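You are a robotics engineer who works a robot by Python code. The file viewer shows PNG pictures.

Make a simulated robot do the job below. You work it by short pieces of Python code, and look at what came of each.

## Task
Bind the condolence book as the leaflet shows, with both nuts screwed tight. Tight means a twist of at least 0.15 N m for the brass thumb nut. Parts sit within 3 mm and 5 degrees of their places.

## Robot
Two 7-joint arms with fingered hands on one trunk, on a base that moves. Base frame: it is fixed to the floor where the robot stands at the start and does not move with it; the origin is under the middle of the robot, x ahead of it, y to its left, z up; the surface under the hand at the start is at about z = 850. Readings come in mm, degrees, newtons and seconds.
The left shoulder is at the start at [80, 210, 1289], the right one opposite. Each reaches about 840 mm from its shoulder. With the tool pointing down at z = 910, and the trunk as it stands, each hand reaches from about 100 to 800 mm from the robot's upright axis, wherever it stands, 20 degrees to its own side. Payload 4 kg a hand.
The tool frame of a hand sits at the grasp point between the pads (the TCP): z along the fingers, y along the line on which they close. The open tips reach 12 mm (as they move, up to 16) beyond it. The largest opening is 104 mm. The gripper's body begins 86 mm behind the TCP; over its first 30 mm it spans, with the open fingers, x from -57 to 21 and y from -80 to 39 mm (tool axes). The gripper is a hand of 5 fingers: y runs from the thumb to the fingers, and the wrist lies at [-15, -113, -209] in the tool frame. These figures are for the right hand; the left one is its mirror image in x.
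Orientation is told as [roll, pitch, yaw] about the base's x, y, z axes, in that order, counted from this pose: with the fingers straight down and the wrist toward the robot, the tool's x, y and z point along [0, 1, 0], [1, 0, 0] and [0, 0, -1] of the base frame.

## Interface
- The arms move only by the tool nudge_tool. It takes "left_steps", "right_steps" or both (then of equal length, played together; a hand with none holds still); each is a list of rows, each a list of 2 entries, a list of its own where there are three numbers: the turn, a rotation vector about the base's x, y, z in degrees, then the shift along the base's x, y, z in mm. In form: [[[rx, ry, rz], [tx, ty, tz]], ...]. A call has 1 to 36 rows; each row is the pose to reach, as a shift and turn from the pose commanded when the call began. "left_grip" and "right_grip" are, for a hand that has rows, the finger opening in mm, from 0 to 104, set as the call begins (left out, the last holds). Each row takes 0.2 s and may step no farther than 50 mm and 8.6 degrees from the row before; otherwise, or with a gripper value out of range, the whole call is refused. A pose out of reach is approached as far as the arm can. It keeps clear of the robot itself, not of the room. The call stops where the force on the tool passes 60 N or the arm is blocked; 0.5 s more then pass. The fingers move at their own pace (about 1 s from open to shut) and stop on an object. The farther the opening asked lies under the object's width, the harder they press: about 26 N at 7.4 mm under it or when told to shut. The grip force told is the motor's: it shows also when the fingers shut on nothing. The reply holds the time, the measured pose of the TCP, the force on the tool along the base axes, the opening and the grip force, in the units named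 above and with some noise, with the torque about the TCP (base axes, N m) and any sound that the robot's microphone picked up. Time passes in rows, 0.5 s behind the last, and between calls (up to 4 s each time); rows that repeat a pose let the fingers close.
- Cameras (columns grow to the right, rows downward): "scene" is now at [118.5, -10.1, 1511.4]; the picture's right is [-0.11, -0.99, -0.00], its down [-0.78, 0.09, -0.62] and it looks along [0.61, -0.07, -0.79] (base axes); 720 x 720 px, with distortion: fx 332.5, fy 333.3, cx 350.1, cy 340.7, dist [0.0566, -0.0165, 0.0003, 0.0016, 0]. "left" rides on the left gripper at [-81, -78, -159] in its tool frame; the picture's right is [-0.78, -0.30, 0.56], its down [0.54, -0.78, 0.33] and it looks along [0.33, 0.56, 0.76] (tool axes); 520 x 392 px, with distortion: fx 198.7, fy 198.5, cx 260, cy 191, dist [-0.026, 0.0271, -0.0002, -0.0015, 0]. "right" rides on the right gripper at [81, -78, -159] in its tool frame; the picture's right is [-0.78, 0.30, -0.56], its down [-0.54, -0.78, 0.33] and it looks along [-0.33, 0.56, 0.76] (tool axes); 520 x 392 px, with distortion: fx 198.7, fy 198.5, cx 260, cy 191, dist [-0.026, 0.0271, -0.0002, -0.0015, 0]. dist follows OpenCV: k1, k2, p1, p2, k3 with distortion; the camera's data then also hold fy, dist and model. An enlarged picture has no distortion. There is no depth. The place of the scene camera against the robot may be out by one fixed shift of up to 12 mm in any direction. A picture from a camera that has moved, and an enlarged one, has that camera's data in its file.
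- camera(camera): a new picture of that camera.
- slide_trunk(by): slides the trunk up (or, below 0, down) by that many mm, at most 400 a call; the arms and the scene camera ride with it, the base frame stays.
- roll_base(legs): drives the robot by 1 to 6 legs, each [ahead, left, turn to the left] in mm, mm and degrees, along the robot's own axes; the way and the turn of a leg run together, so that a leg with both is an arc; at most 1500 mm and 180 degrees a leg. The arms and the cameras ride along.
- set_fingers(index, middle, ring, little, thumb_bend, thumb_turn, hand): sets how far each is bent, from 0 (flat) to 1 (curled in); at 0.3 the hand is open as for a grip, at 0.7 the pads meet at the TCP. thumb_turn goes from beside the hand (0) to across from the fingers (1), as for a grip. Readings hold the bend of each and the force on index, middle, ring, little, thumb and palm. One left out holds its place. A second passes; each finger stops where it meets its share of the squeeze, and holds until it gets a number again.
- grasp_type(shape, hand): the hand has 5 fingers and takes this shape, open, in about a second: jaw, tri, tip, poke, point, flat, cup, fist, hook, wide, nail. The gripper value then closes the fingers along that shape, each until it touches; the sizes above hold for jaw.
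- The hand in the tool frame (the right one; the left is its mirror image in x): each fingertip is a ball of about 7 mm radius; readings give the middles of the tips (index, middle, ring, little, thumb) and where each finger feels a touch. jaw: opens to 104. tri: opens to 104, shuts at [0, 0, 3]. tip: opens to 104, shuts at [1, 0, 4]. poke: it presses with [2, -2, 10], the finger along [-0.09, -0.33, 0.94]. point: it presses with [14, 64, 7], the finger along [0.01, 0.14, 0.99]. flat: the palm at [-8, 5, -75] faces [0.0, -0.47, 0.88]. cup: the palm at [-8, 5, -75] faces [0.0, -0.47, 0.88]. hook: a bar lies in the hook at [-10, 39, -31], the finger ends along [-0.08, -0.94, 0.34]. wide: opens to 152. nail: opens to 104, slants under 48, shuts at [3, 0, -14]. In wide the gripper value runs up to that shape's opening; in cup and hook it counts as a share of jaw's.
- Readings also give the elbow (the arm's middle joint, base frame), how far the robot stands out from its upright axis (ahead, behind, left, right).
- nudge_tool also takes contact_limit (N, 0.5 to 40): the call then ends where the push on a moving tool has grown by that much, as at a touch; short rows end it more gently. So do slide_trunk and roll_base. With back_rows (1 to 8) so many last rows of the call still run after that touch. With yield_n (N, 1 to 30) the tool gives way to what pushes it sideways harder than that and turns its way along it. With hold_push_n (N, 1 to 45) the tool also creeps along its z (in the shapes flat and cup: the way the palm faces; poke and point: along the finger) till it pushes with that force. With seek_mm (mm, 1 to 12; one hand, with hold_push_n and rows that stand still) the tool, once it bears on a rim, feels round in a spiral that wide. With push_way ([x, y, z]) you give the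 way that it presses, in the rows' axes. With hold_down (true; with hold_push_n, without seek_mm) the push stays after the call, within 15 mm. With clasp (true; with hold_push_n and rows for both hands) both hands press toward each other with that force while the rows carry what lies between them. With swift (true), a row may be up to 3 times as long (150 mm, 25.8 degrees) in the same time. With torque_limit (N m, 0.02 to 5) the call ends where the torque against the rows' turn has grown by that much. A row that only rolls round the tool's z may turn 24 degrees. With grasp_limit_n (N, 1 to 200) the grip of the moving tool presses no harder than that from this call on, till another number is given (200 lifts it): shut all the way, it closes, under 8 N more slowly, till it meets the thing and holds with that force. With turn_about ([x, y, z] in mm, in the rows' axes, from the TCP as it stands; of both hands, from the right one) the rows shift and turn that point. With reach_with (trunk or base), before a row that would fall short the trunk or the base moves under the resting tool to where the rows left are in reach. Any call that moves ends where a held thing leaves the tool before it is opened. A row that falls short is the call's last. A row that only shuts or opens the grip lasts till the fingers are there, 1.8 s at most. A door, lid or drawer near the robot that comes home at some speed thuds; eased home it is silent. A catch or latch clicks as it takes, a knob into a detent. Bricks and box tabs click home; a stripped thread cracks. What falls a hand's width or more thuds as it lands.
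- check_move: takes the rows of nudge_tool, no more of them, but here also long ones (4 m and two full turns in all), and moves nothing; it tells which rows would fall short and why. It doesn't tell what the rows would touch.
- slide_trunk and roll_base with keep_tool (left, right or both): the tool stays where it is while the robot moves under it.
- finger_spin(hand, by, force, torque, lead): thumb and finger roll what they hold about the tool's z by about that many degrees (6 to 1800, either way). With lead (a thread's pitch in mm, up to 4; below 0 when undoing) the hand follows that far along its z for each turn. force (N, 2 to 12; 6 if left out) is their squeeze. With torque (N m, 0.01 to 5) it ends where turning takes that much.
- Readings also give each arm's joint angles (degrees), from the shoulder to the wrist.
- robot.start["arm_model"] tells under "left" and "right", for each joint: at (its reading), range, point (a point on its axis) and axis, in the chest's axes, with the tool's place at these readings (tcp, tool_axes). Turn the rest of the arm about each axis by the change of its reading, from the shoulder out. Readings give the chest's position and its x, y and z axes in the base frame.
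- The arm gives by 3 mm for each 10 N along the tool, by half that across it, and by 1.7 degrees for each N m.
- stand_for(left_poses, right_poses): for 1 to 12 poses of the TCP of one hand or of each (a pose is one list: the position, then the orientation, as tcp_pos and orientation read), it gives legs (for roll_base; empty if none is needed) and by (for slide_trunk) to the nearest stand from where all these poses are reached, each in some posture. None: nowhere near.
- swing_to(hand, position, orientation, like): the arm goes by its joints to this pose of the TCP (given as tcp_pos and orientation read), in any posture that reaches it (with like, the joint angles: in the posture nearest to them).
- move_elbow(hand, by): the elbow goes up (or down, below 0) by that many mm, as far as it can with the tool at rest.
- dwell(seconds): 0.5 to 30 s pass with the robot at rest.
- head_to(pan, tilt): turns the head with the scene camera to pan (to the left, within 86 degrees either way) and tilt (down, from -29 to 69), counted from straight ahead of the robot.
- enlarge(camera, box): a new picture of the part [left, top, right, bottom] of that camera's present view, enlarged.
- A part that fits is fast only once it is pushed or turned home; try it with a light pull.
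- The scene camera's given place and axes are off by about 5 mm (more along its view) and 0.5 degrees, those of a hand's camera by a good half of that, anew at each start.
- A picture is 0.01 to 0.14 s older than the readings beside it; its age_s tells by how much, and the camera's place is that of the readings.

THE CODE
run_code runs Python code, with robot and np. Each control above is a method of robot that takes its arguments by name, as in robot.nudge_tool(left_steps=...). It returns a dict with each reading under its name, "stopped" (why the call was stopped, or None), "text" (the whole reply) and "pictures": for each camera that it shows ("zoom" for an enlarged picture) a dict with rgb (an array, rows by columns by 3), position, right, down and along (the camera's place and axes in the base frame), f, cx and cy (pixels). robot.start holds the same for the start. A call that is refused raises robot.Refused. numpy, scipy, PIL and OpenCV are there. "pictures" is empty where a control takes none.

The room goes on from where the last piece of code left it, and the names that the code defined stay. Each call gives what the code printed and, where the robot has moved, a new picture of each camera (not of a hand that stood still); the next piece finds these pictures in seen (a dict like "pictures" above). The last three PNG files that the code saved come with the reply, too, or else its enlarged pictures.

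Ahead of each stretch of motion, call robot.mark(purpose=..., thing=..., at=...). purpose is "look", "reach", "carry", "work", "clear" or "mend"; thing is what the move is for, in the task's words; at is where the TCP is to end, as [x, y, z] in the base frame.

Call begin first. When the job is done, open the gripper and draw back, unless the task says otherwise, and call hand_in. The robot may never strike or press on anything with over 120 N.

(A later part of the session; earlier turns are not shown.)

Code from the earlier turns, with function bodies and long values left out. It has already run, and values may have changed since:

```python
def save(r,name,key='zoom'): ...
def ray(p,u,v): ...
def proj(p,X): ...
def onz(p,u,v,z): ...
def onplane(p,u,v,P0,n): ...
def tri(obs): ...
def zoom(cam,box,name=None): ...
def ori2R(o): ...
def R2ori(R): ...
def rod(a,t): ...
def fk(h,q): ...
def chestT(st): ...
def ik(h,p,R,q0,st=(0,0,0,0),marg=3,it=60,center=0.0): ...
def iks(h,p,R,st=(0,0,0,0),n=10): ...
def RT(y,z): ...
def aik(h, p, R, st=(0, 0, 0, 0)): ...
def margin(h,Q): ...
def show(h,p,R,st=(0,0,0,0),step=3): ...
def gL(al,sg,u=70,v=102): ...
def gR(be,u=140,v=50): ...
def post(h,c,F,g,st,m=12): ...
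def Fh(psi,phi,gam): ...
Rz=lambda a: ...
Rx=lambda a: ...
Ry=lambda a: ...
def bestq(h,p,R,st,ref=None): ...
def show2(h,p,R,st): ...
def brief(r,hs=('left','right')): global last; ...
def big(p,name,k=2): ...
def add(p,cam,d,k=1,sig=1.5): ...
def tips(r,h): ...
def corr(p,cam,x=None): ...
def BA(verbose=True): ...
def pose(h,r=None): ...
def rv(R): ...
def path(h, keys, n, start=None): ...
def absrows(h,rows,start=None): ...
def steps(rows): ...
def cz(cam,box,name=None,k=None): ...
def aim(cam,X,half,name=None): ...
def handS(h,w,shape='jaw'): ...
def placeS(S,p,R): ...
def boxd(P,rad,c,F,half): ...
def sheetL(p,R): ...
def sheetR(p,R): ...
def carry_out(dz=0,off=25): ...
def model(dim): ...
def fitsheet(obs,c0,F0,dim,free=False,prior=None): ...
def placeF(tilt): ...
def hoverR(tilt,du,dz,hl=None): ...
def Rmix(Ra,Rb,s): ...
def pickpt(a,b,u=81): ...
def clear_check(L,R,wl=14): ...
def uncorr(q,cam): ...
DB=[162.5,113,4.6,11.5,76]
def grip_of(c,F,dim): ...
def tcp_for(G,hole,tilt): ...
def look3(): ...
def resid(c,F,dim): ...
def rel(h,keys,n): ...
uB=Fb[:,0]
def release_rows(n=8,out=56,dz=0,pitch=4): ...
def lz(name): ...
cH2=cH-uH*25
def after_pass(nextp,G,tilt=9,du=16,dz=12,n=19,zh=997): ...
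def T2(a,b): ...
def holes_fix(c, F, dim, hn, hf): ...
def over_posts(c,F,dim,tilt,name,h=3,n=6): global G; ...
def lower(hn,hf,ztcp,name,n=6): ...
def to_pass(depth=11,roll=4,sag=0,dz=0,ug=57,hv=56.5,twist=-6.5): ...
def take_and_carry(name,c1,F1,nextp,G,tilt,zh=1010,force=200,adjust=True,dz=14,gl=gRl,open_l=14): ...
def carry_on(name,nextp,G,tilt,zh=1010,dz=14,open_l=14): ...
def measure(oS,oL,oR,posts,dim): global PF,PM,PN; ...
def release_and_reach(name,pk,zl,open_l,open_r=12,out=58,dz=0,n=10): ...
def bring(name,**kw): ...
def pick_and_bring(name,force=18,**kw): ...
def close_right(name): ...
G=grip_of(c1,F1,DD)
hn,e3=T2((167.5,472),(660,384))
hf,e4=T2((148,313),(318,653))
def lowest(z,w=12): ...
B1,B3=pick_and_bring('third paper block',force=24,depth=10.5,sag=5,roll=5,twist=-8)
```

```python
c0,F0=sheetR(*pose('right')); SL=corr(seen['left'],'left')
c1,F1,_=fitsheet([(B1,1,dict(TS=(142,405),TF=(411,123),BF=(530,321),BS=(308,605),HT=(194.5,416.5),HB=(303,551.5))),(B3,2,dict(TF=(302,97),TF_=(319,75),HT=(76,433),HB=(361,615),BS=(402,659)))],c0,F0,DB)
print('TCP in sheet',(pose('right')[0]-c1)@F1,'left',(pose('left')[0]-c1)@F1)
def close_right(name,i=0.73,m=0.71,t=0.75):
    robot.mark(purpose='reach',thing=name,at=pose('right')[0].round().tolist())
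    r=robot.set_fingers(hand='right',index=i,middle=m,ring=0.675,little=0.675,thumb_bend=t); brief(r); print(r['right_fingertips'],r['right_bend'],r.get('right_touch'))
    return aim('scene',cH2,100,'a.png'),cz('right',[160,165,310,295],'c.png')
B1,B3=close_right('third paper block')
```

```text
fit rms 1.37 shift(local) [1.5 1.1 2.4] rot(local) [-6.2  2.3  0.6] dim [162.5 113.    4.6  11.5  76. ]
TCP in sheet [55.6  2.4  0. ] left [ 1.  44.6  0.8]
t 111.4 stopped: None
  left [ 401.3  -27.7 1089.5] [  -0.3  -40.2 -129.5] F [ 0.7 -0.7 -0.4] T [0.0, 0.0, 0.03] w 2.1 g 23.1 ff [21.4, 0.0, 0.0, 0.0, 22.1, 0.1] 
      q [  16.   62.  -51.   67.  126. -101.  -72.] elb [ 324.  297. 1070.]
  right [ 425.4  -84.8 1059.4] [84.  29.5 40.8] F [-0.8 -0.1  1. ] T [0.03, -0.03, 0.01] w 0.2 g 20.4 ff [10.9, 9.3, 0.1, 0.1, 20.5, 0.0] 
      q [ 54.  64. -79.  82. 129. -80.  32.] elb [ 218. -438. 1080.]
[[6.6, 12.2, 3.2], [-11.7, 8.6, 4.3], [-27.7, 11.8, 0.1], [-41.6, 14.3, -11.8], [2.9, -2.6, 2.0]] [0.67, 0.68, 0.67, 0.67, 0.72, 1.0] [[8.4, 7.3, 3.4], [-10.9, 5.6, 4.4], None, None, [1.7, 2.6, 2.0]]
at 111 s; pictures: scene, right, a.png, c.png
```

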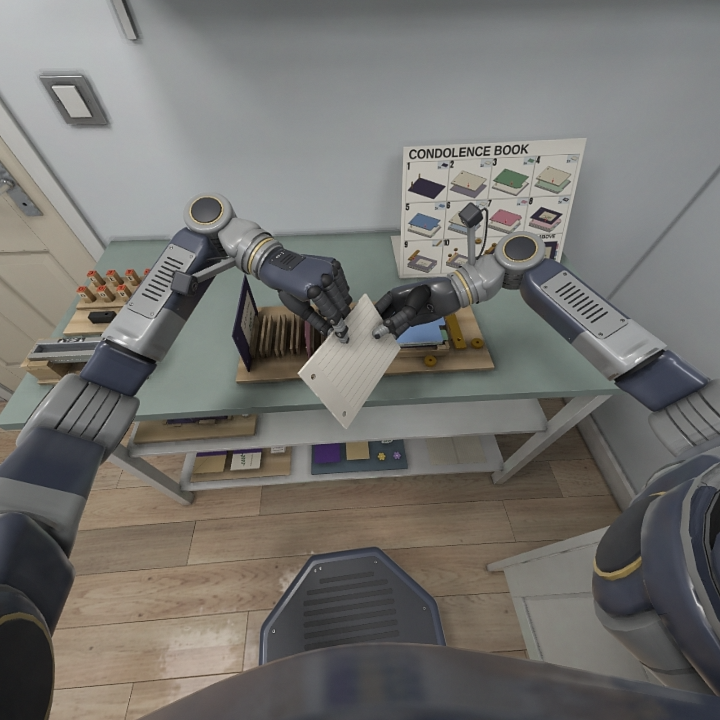

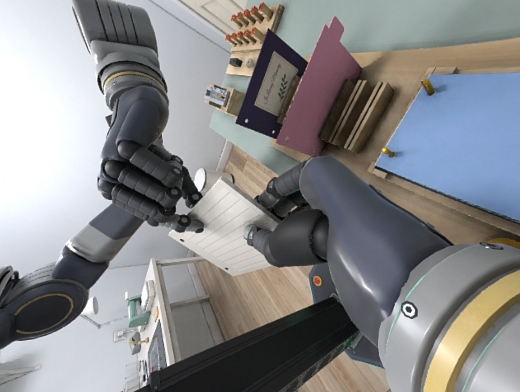

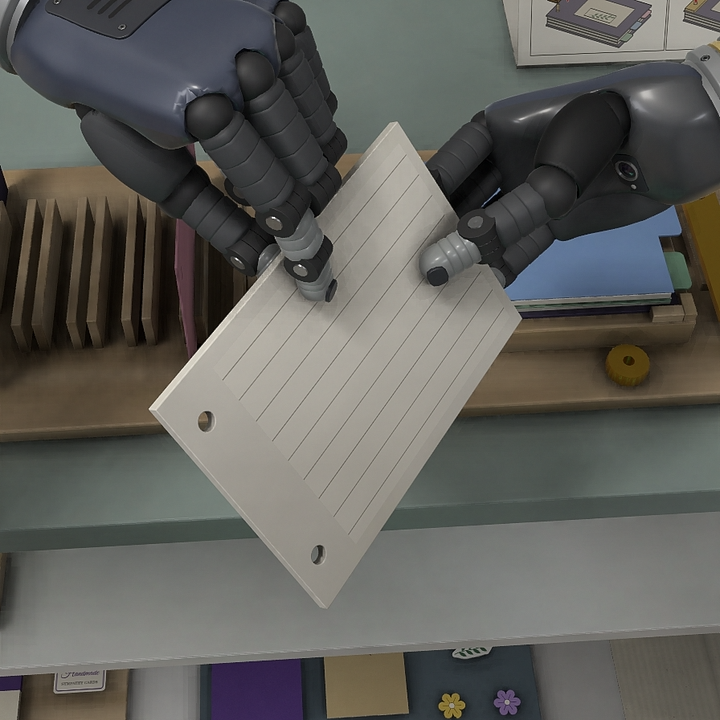

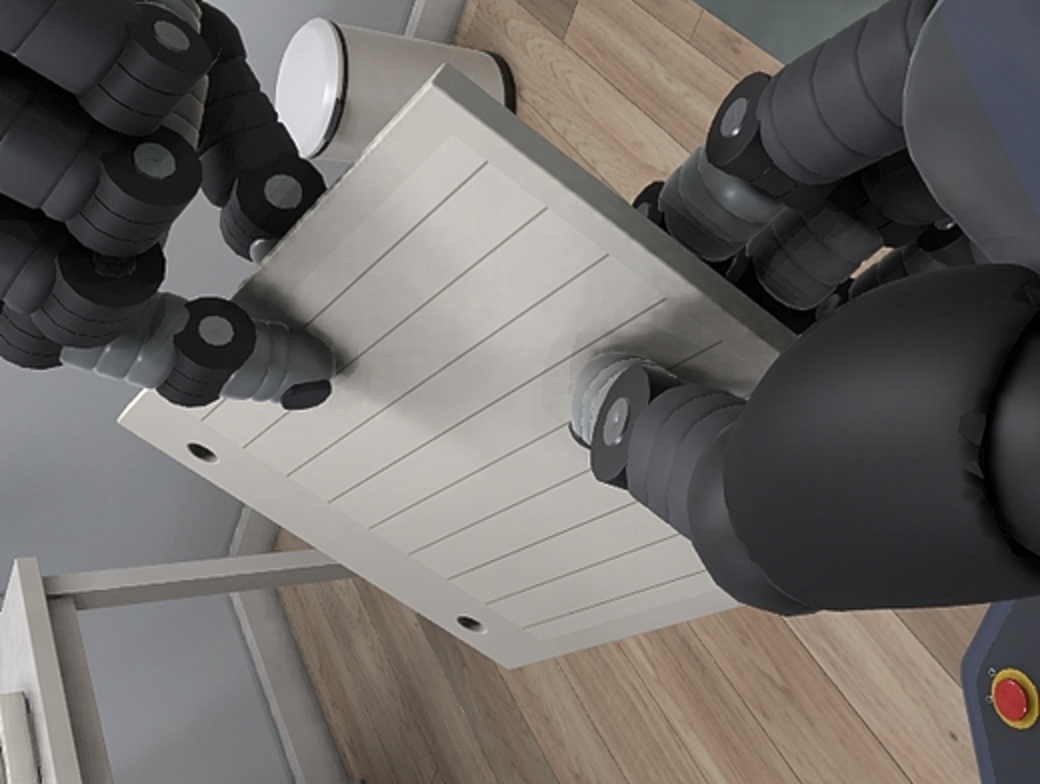

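```python
def carry_fit(name,oS,oR,dim,nextp,zh=1010,dz=20,du=19,tilt=9,open_l=20):
    global G
    c0,F0=sheetR(*pose('right'))
    c1,F1,_=fitsheet([(B1,1,oS),(B3,2,oR)],c0,F0,dim); G=grip_of(c1,F1,dim)
    L,R,pT=after_pass(np.array(nextp),G,tilt=tilt,dz=dz,zh=zh,du=du); print(pT,steps(L),steps(R))
    robot.mark(purpose='carry',thing=name,at=pT.round().tolist())
    r=robot.nudge_tool(left_steps=L,right_steps=R,left_grip=open_l); brief(r); print(r['right_fingertips'],r['right_bend'])
    return look3()
B1,B2,B3=carry_fit('third paper block',dict(TS=(153,412),TF=(397,121),BF=(522,318),BS=(328,609),HT=(206,421),HB=(318.5,553.5)),dict(TS=(119,420),TF=(432,83),TF_=(446,63),BS=(511,668),HT=(202,452),HB=(471,625)),DB,[586,55])
```

```text
fit rms 1.49 shift(local) [2.1 1.1 3.1] rot(local) [-7.   6.8  1.5] dim [162.5 113.    4.6  11.5  76. ]
[ 574.6 -243.8  973.3] (np.float64(20.2), np.float64(6.2)) (np.float64(25.0), np.float64(7.8))
t 116.5 stopped: None
  left [ 584.8   55.9 1010.1] [  0.2   0.1 -93.3] F [ 0.1 -0.7  0. ] T [0.03, 0.02, 0.02] w 22.8 g 0.1 ff [0.0, 0.1, 0.1, 0.0, 0.0, 0.0] 
      q [ 18.  78. -64.  51.  97. -86. -64.] elb [ 352.  317. 1149.]
  right [ 575.  -243.7  974.1] [ 24.8  72.7 -69.5] F [-0.1  0.6  0. ] T [-0.05, -0.02, 0.0] w 0.5 g 23.4 ff [13.9, 9.6, 0.0, 0.0, 22.8, 0.1] 
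      q [ 56.  81. -93.  61. 121. -73.  89.] elb [ 231. -466. 1174.]
  >> left joints allow a turn about the tool's z of: [40.0, -200.0]
  >> right joints allow a turn about the tool's z of: [50.0, -150.0]
[[7.0, 13.8, 3.9], [-14.0, 9.3, 3.7], [-27.3, 11.2, 0.7], [-41.6, 14.3, -11.8], [3.3, -1.5, 1.3]] [0.65, 0.69, 0.67, 0.67, 0.73, 1.0]
at 116 s; pictures: scene, right, left, a.png, b.png, c.png
```

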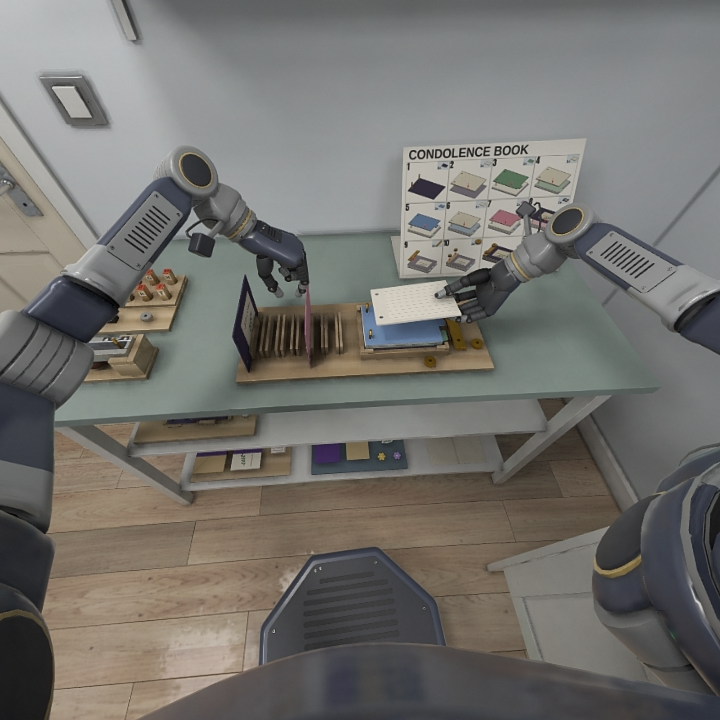

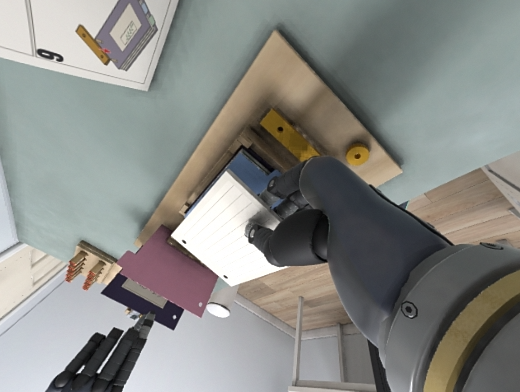

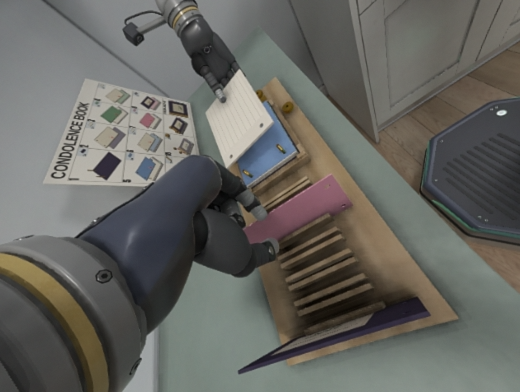

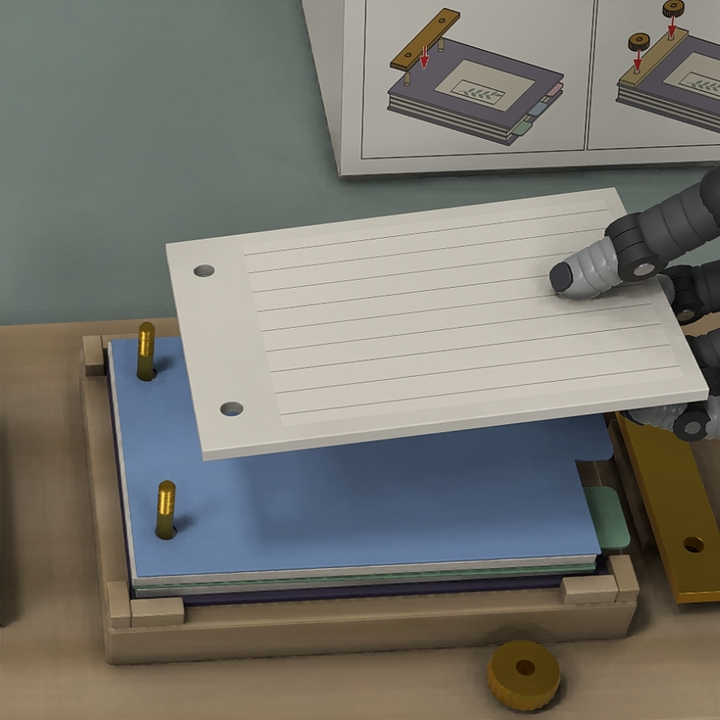

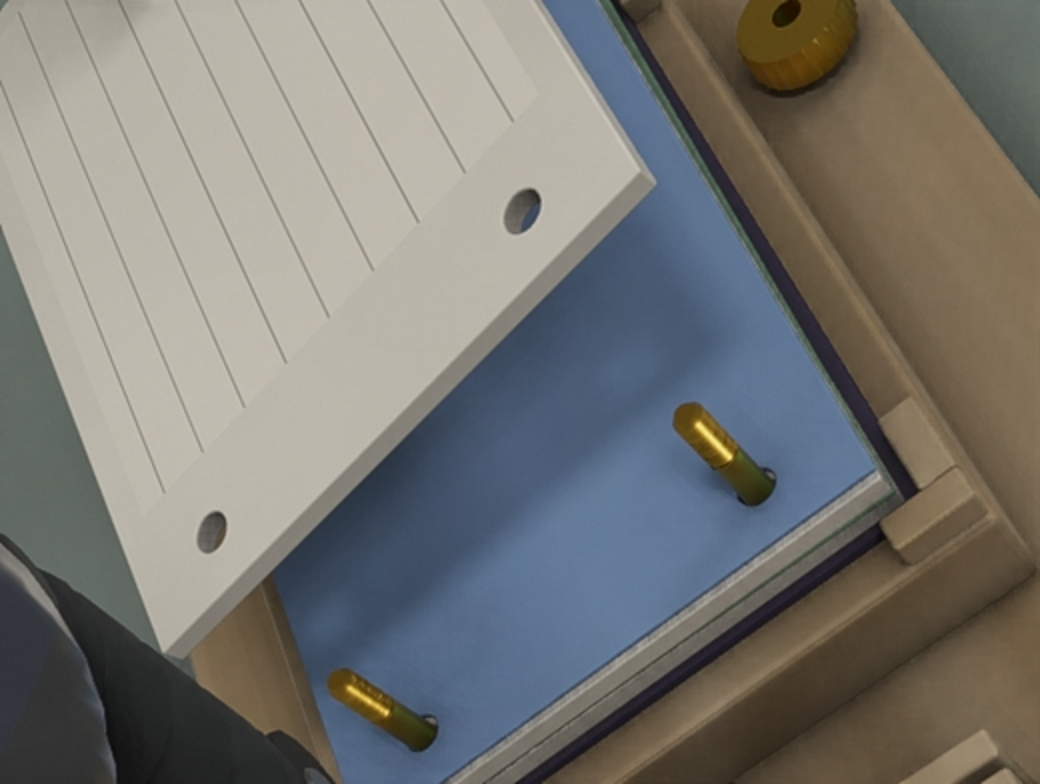

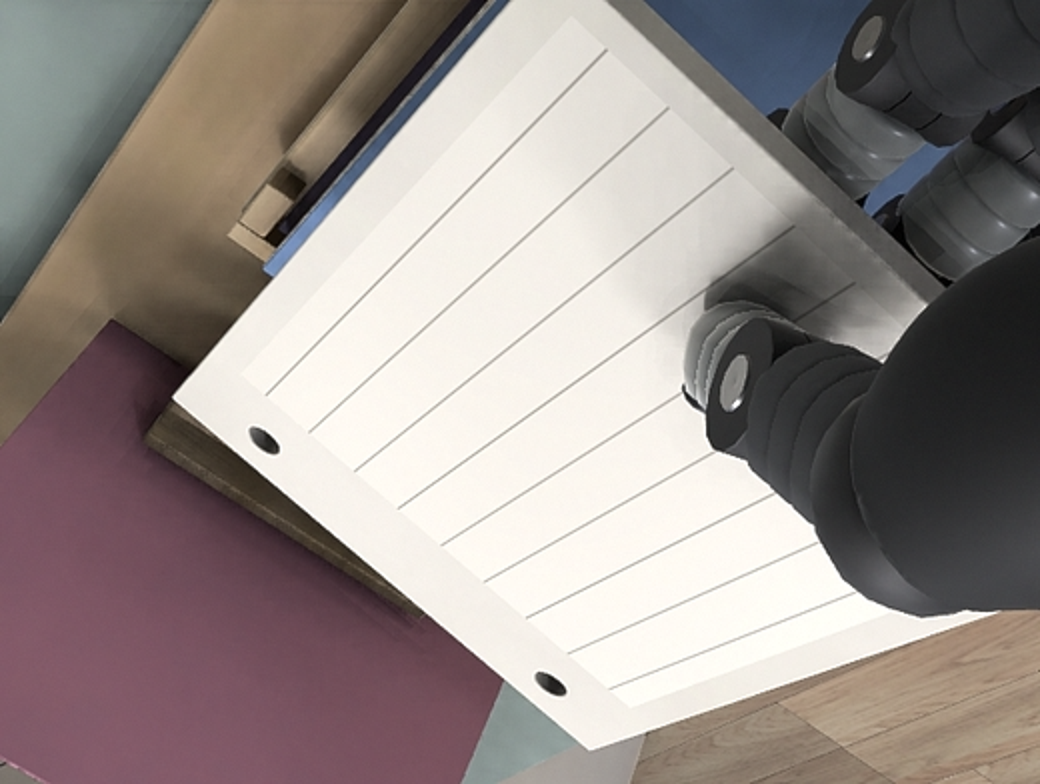

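```python
c1,F1=measure(dict(TS=(165,244),TF=(615,187),BF=(710,388),BS=(203,451),HT=(204,271),HB=(231.5,409)),dict(BS=(642,172),BS_=(656,182),TS=(163,652),HT=(212,531),HB=(522,211)),dict(TS=(172,399),BS=(589,750),HT=(265,440),HB=(551,684)),[((167,483),(685,413)),((147,325),(340,680))],DB)
r=over_posts(c1,F1,DB,9,'third paper block',h=5,n=7); print(r['right_fingertips'])
B1,B2,B3=look3()
```

```text
[ 544.  -100.8  927.2] [ 620.3 -104.9  926.4] [ 543.4 -120.7  963.8] [ 619.  -124.4  953.6] [0.1, 0.1] [0.2, 0.2] [0.6, 0.6] [0.4, 0.4]
fit rms 1.78 shift(local) [4.3 2.5 4.1] rot(local) [-14.4  10.1   3.3] dim [162.5 113.    4.6  11.5  76. ]
near hole - tip [ -1.7 -20.1  32.4]  far hole - tip [ -2.7 -19.8  23.2]  rot [-7.6 -5.7  0.8]
[ -0.6 -19.9  36.6] [ -1.3 -19.5  27.2]
fix [ 0.7 -0.2 -0.4]
target [ 573.  -222.   958.6]
t 118.1 stopped: None
  right [ 572.4 -221.1  957.5] [ 38.3  66.5 -57. ] F [0.  0.2 0.2] T [-0.01, -0.04, -0.02] w 0.5 g 22.9 ff [13.9, 9.6, 0.1, 0.0, 22.7, 0.1] 
      q [ 58.  80. -96.  71. 116. -61.  92.] elb [ 220. -471. 1167.]
  >> right joints allow a turn about the tool's z of: [70.0, -150.0]
[[7.0, 13.8, 3.9], [-14.0, 9.3, 3.7], [-27.3, 11.2, 0.7], [-41.6, 14.3, -11.8], [3.3, -1.5, 1.3]]
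at 118 s; pictures: scene, right, a.png, b.png, c.png
```

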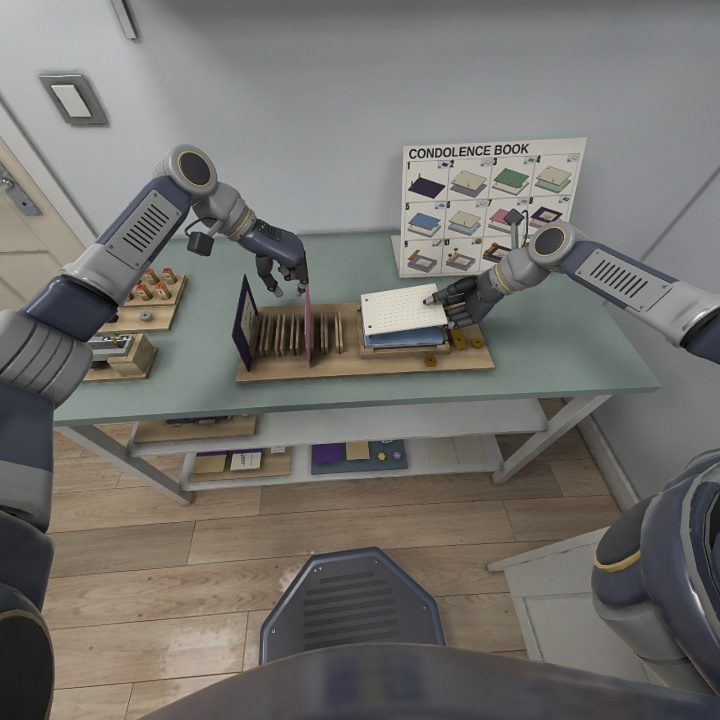

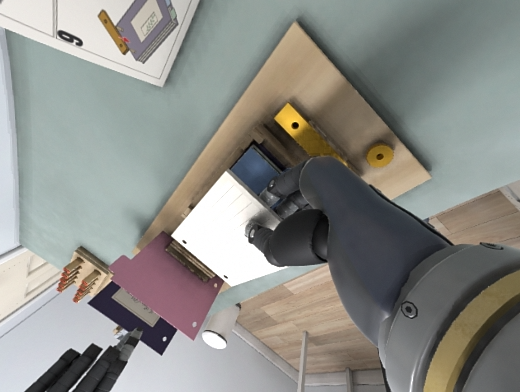

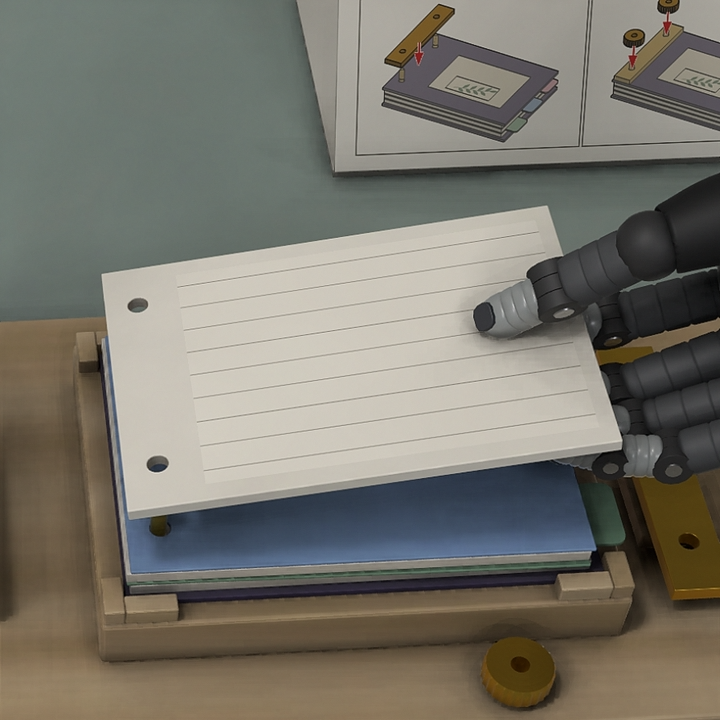

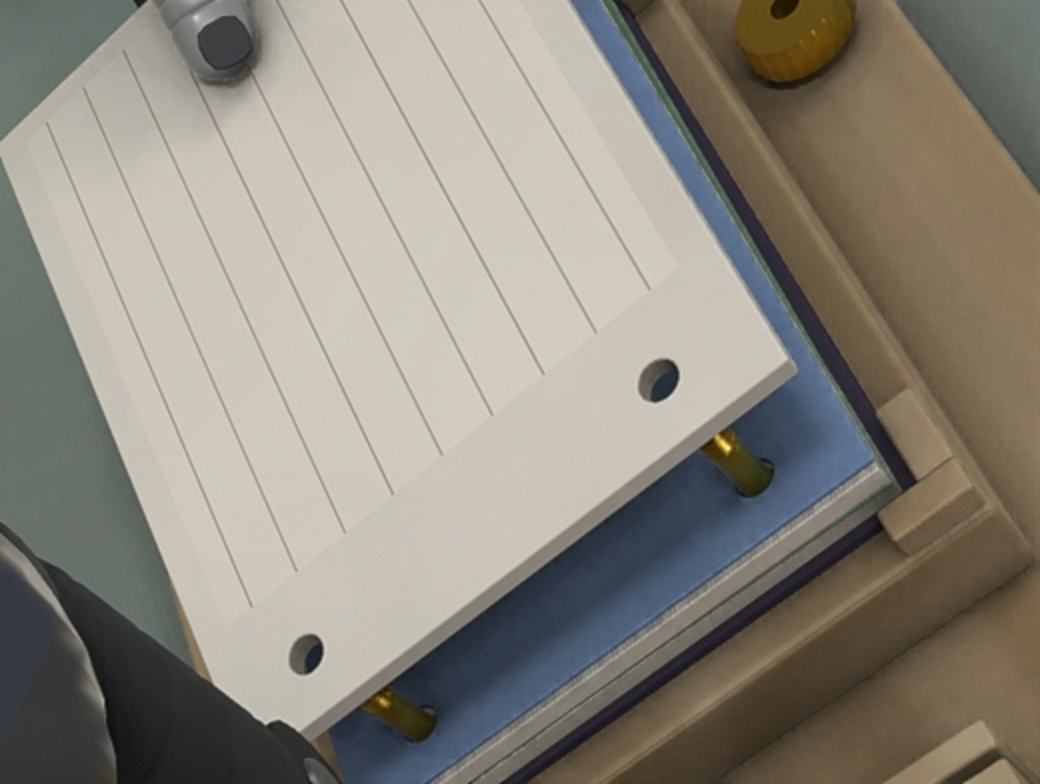

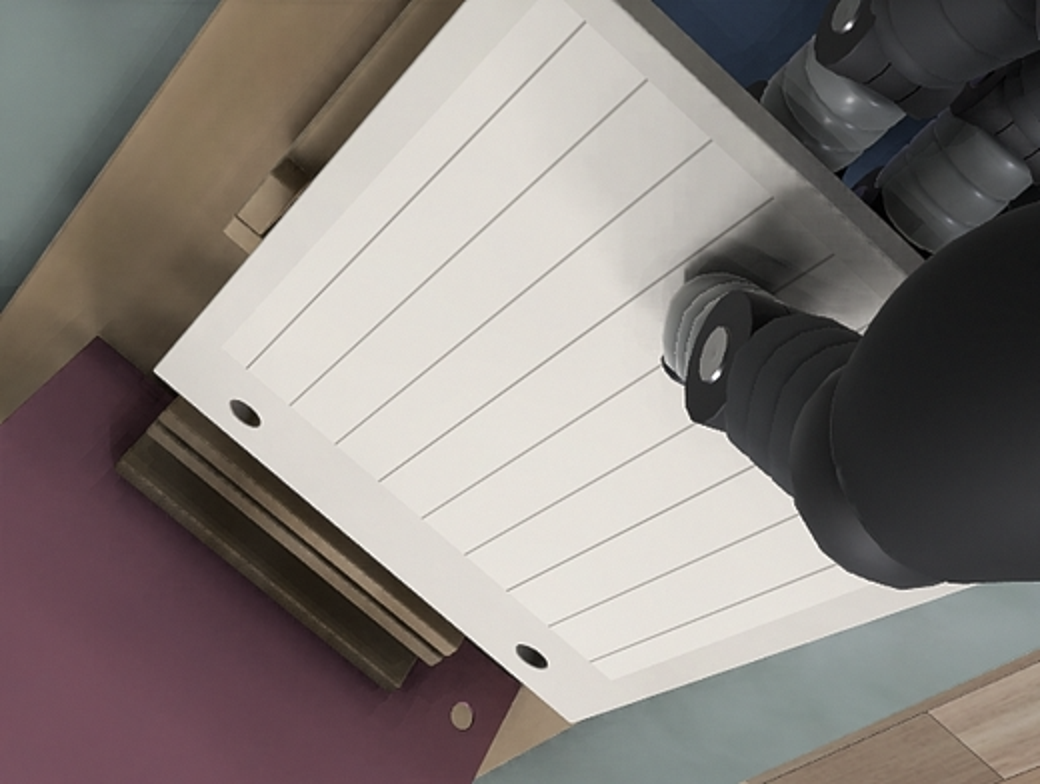

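```python
hn,e3=T2((157.5,463.5),(658,380)); hf,e4=T2((138,305),(307,654)); print(e3,e4)
lowest(941)
r=lower(hn+uB*0.35,hf+uB*0.35,941,'third paper block')
B1,B2,B3=look3()
```

```text
[0.4, 0.4] [0.2, 0.2]
[[ 551.  -263.5  898. ]
 [ 535.  -274.1  898.1]
 [ 567.  -260.5  900.7]
 [ 551.2 -237.7  903.3]]
near [-0.1  1.2  9.1] far [0. 1. 9.]
t 119.7 stopped: None
  right [ 571.5 -224.   941.9] [ 38.3  66.5 -57. ] F [-0.5 -0.5 -0.1] T [-0.02, 0.0, 0.01] w 0.5 g 23.2 ff [13.8, 9.6, 0.0, 0.0, 22.9, 0.1] 
      q [ 58.  78. -97.  70. 115. -60.  90.] elb [ 221. -470. 1162.]
  >> right joints allow a turn about the tool's z of: [60.0, -150.0]
at 120 s; pictures: scene, right, a.png, b.png, c.png
```

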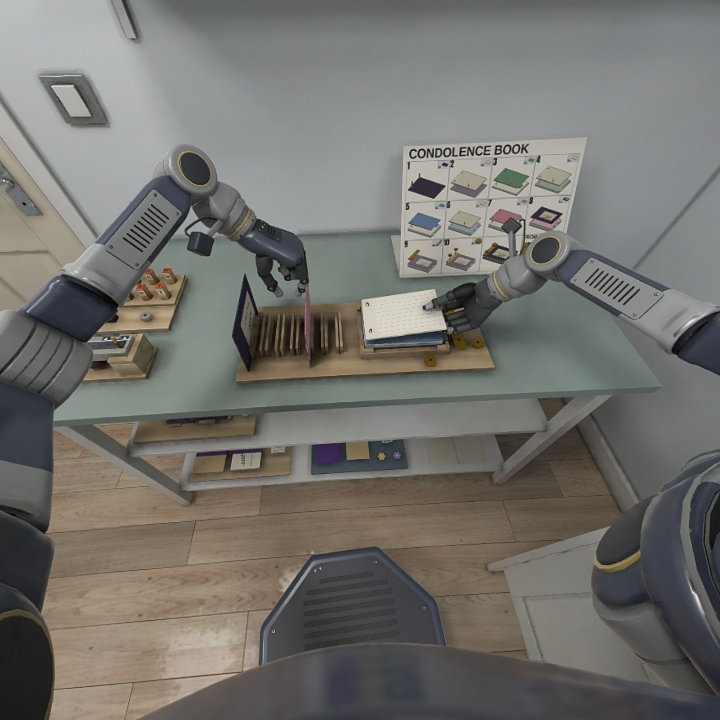

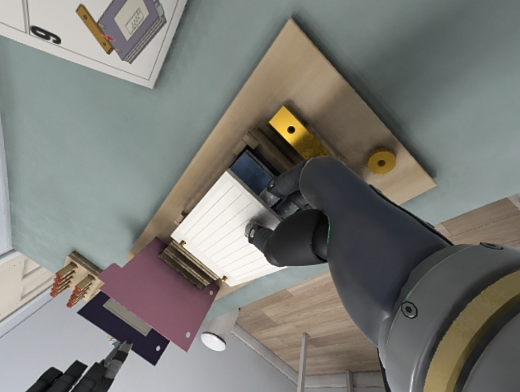

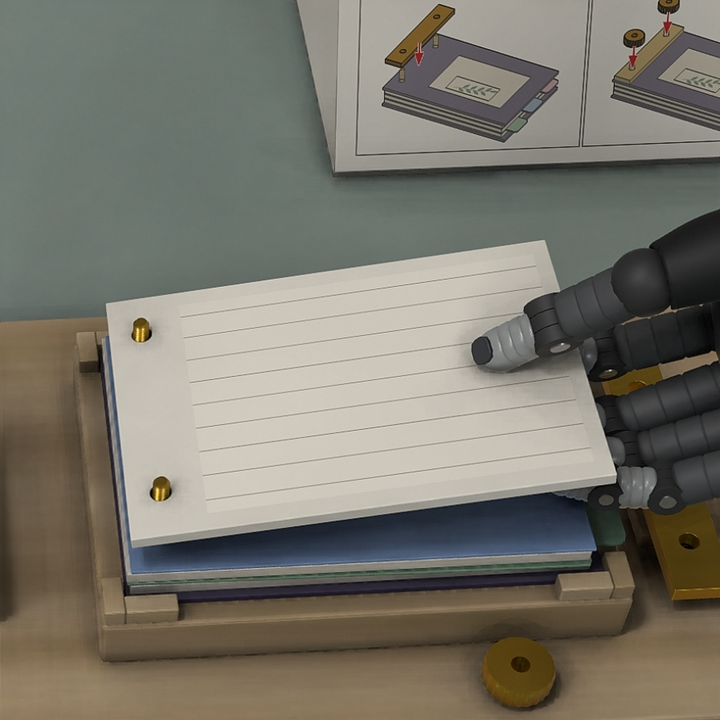

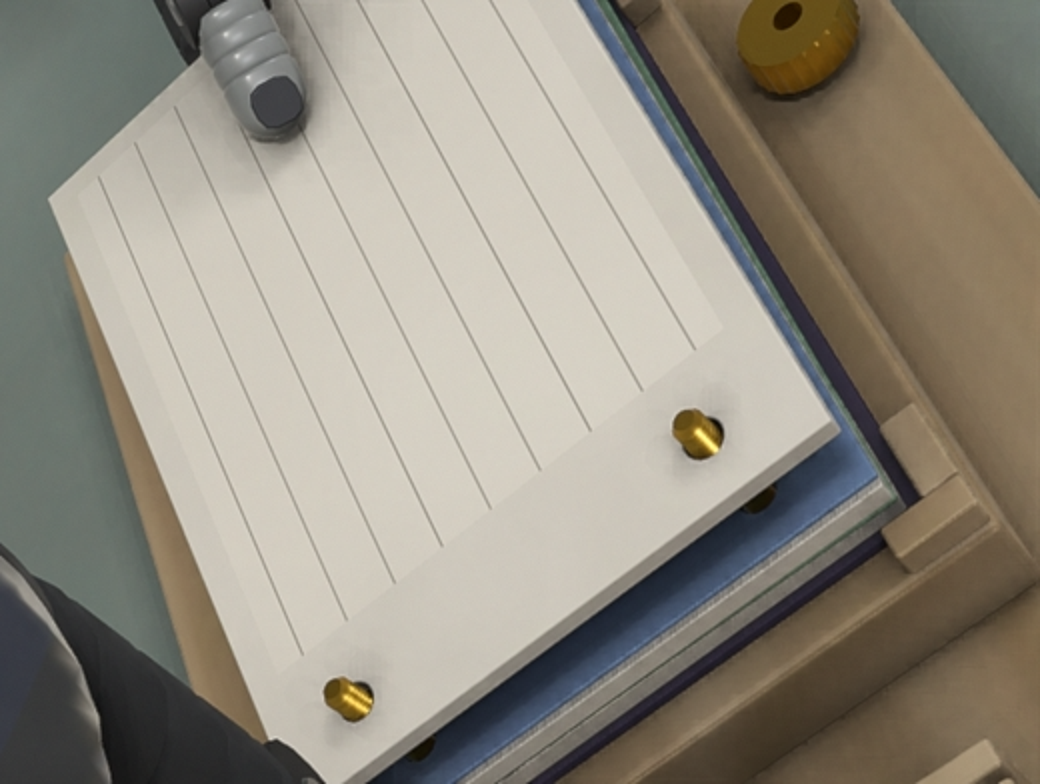

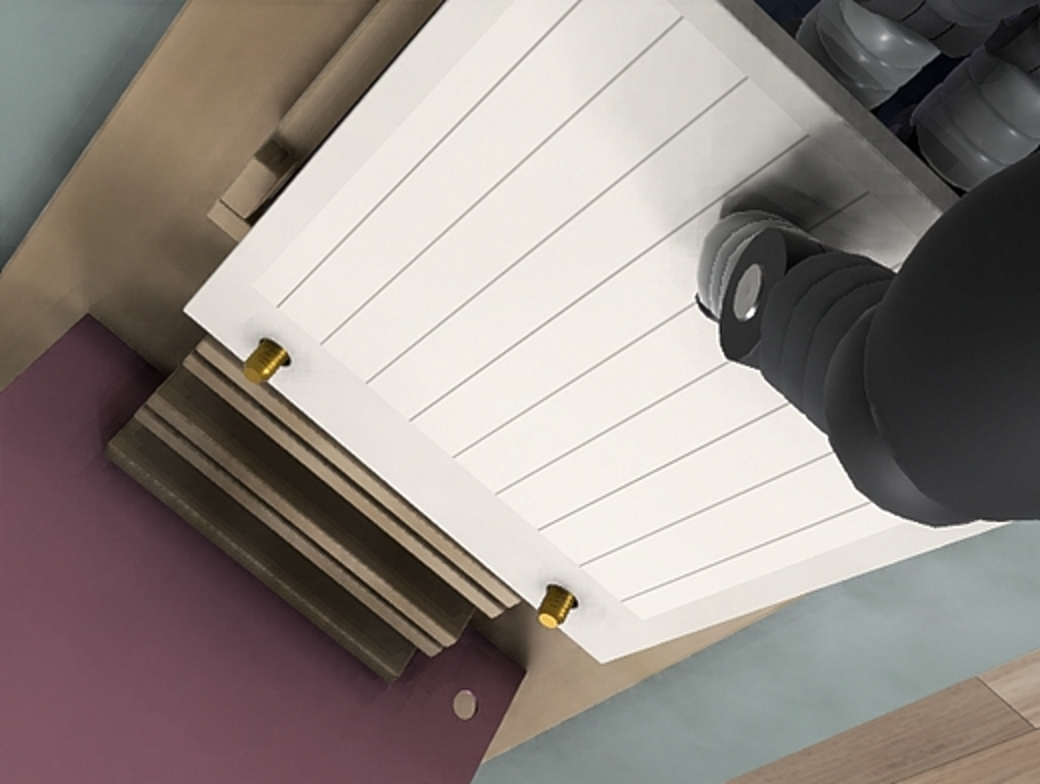

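```python
release_and_reach('third paper block',[587,29],964,16,open_r=11,out=60,dz=2,n=9)
```

```text
t 121.9 stopped: None
  left [588.7  28.8 963.4] [ -0.4   0.3 -93.3] F [-0.6 -0.1 -0.3] T [0.01, 0.04, -0.02] w 16.3 g 0.0 ff [0.1, 0.0, 0.0, 0.0, 0.0, 0.1] 
      q [ 14.  75. -66.  47.  96. -81. -66.] elb [ 353.  297. 1132.]
  right [ 568.6 -283.5  944.3] [ 38.3  66.5 -57. ] F [ 0.  -0.3  0.3] T [0.02, 0.03, -0.03] w 12.1 g 0.1 ff [0.0, 0.0, 0.1, 0.1, 0.1, 0.1] 
      q [ 61.  78. -95.  63. 117. -66.  81.] elb [ 206. -476. 1161.]
  >> left joints allow a turn about the tool's z of: [30.0, -190.0]
  >> right joints allow a turn about the tool's z of: [60.0, -130.0]
at 122 s; pictures: scene, right, left, a.png, b.png, c.png
```

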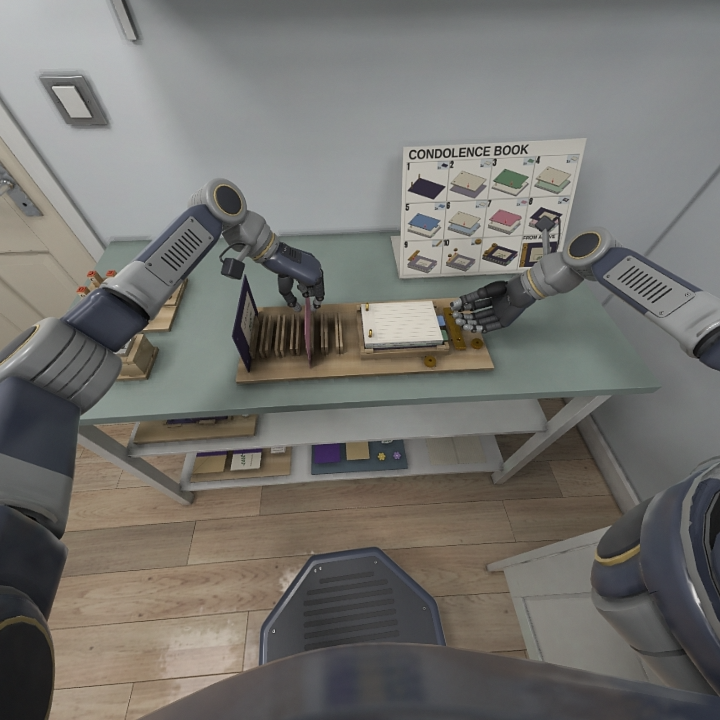

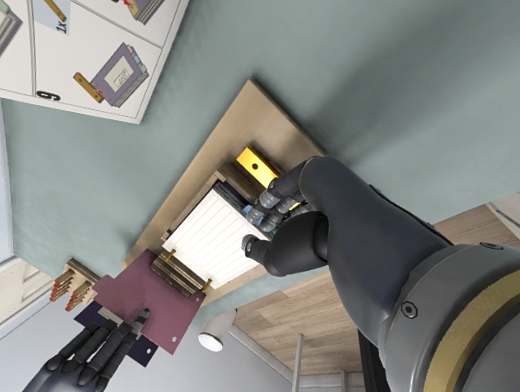

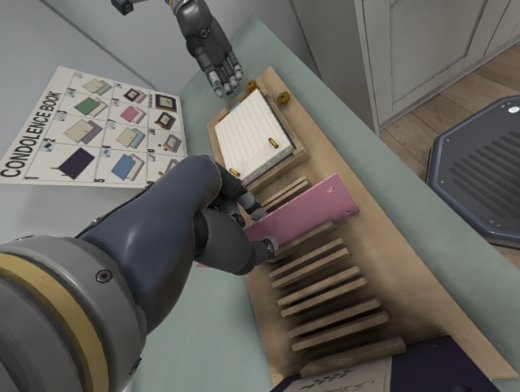

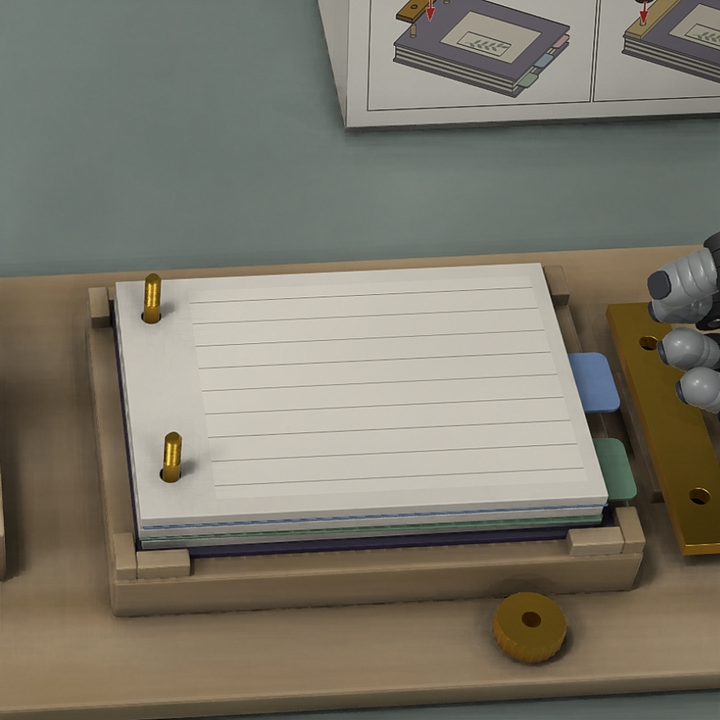

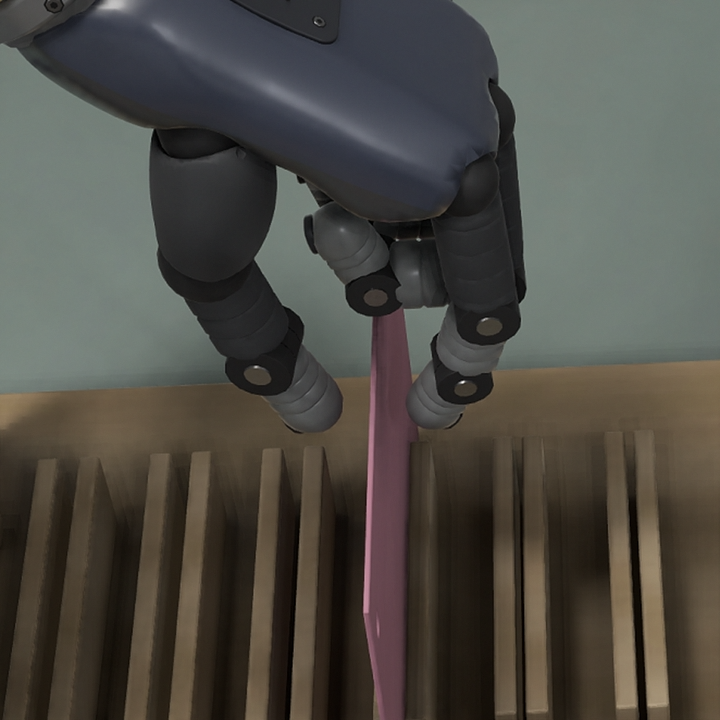

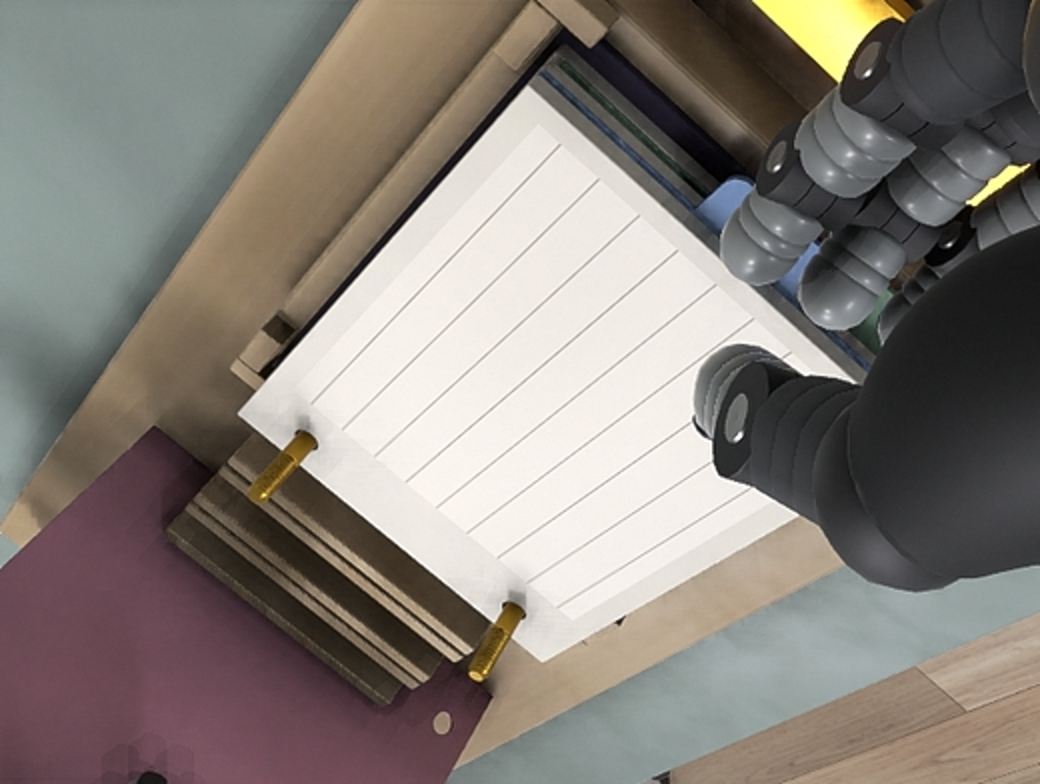

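```python
B1,B3=pick_and_bring('pink divider',force=18,depth=13,sag=3,roll=4,twist=-8)
```

```text
t 123.0 stopped: None
  left [589.2  28.6 963.3] [ -0.4   0.3 -93.3] F [ 0.3 -0.5  0.3] T [0.02, -0.02, -0.03] w 0.0 g 18.2 ff [6.1, 0.0, 0.1, 0.0, 6.0, 0.0] 
      q [ 14.  75. -66.  47.  96. -81. -66.] elb [ 353.  297. 1132.]
  >> left joints allow a turn about the tool's z of: [30.0, -190.0]
[[287 286 285 284 283 281 278 274 266 247 221 193 166 140 117  94  72  53  37  26  19  17  17  17  17]
 [-61 -50 -37 -54 -48 -20   3  13  15  16  17  19  23  32  43  56  74  95 109 117 120 120 120 120 120]] (np.float64(28.9), np.float64(7.0)) (np.float64(18.7), np.float64(6.7))
t 128.4 stopped: None
  left [ 398.5  -28.  1089.3] [  -0.1  -40.1 -129.6] F [-1.2  0.1  0.6] T [0.0, 0.0, 0.01] w 0.0 g 17.4 ff [16.4, 0.1, 0.0, 0.0, 16.5, 0.0] 
      q [  16.   61.  -51.   68.  126. -100.  -72.] elb [ 323.  301. 1064.]
  right [ 423.4  -87.7 1062.1] [83.5 32.2 40.1] F [1.  0.4 0. ] T [0.04, 0.03, 0.01] w 36.3 g 0.0 ff [0.1, 0.0, 0.1, 0.0, 0.0, 0.0] 
      q [ 55.  65. -80.  82. 129. -80.  35.] elb [ 217. -444. 1090.]
  >> left joints allow a turn about the tool's z of: [50.0, -260.0]
  >> right joints allow a turn about the tool's z of: [90.0, -100.0]
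at 128 s; pictures: scene, right, left, a.png, c.png
```

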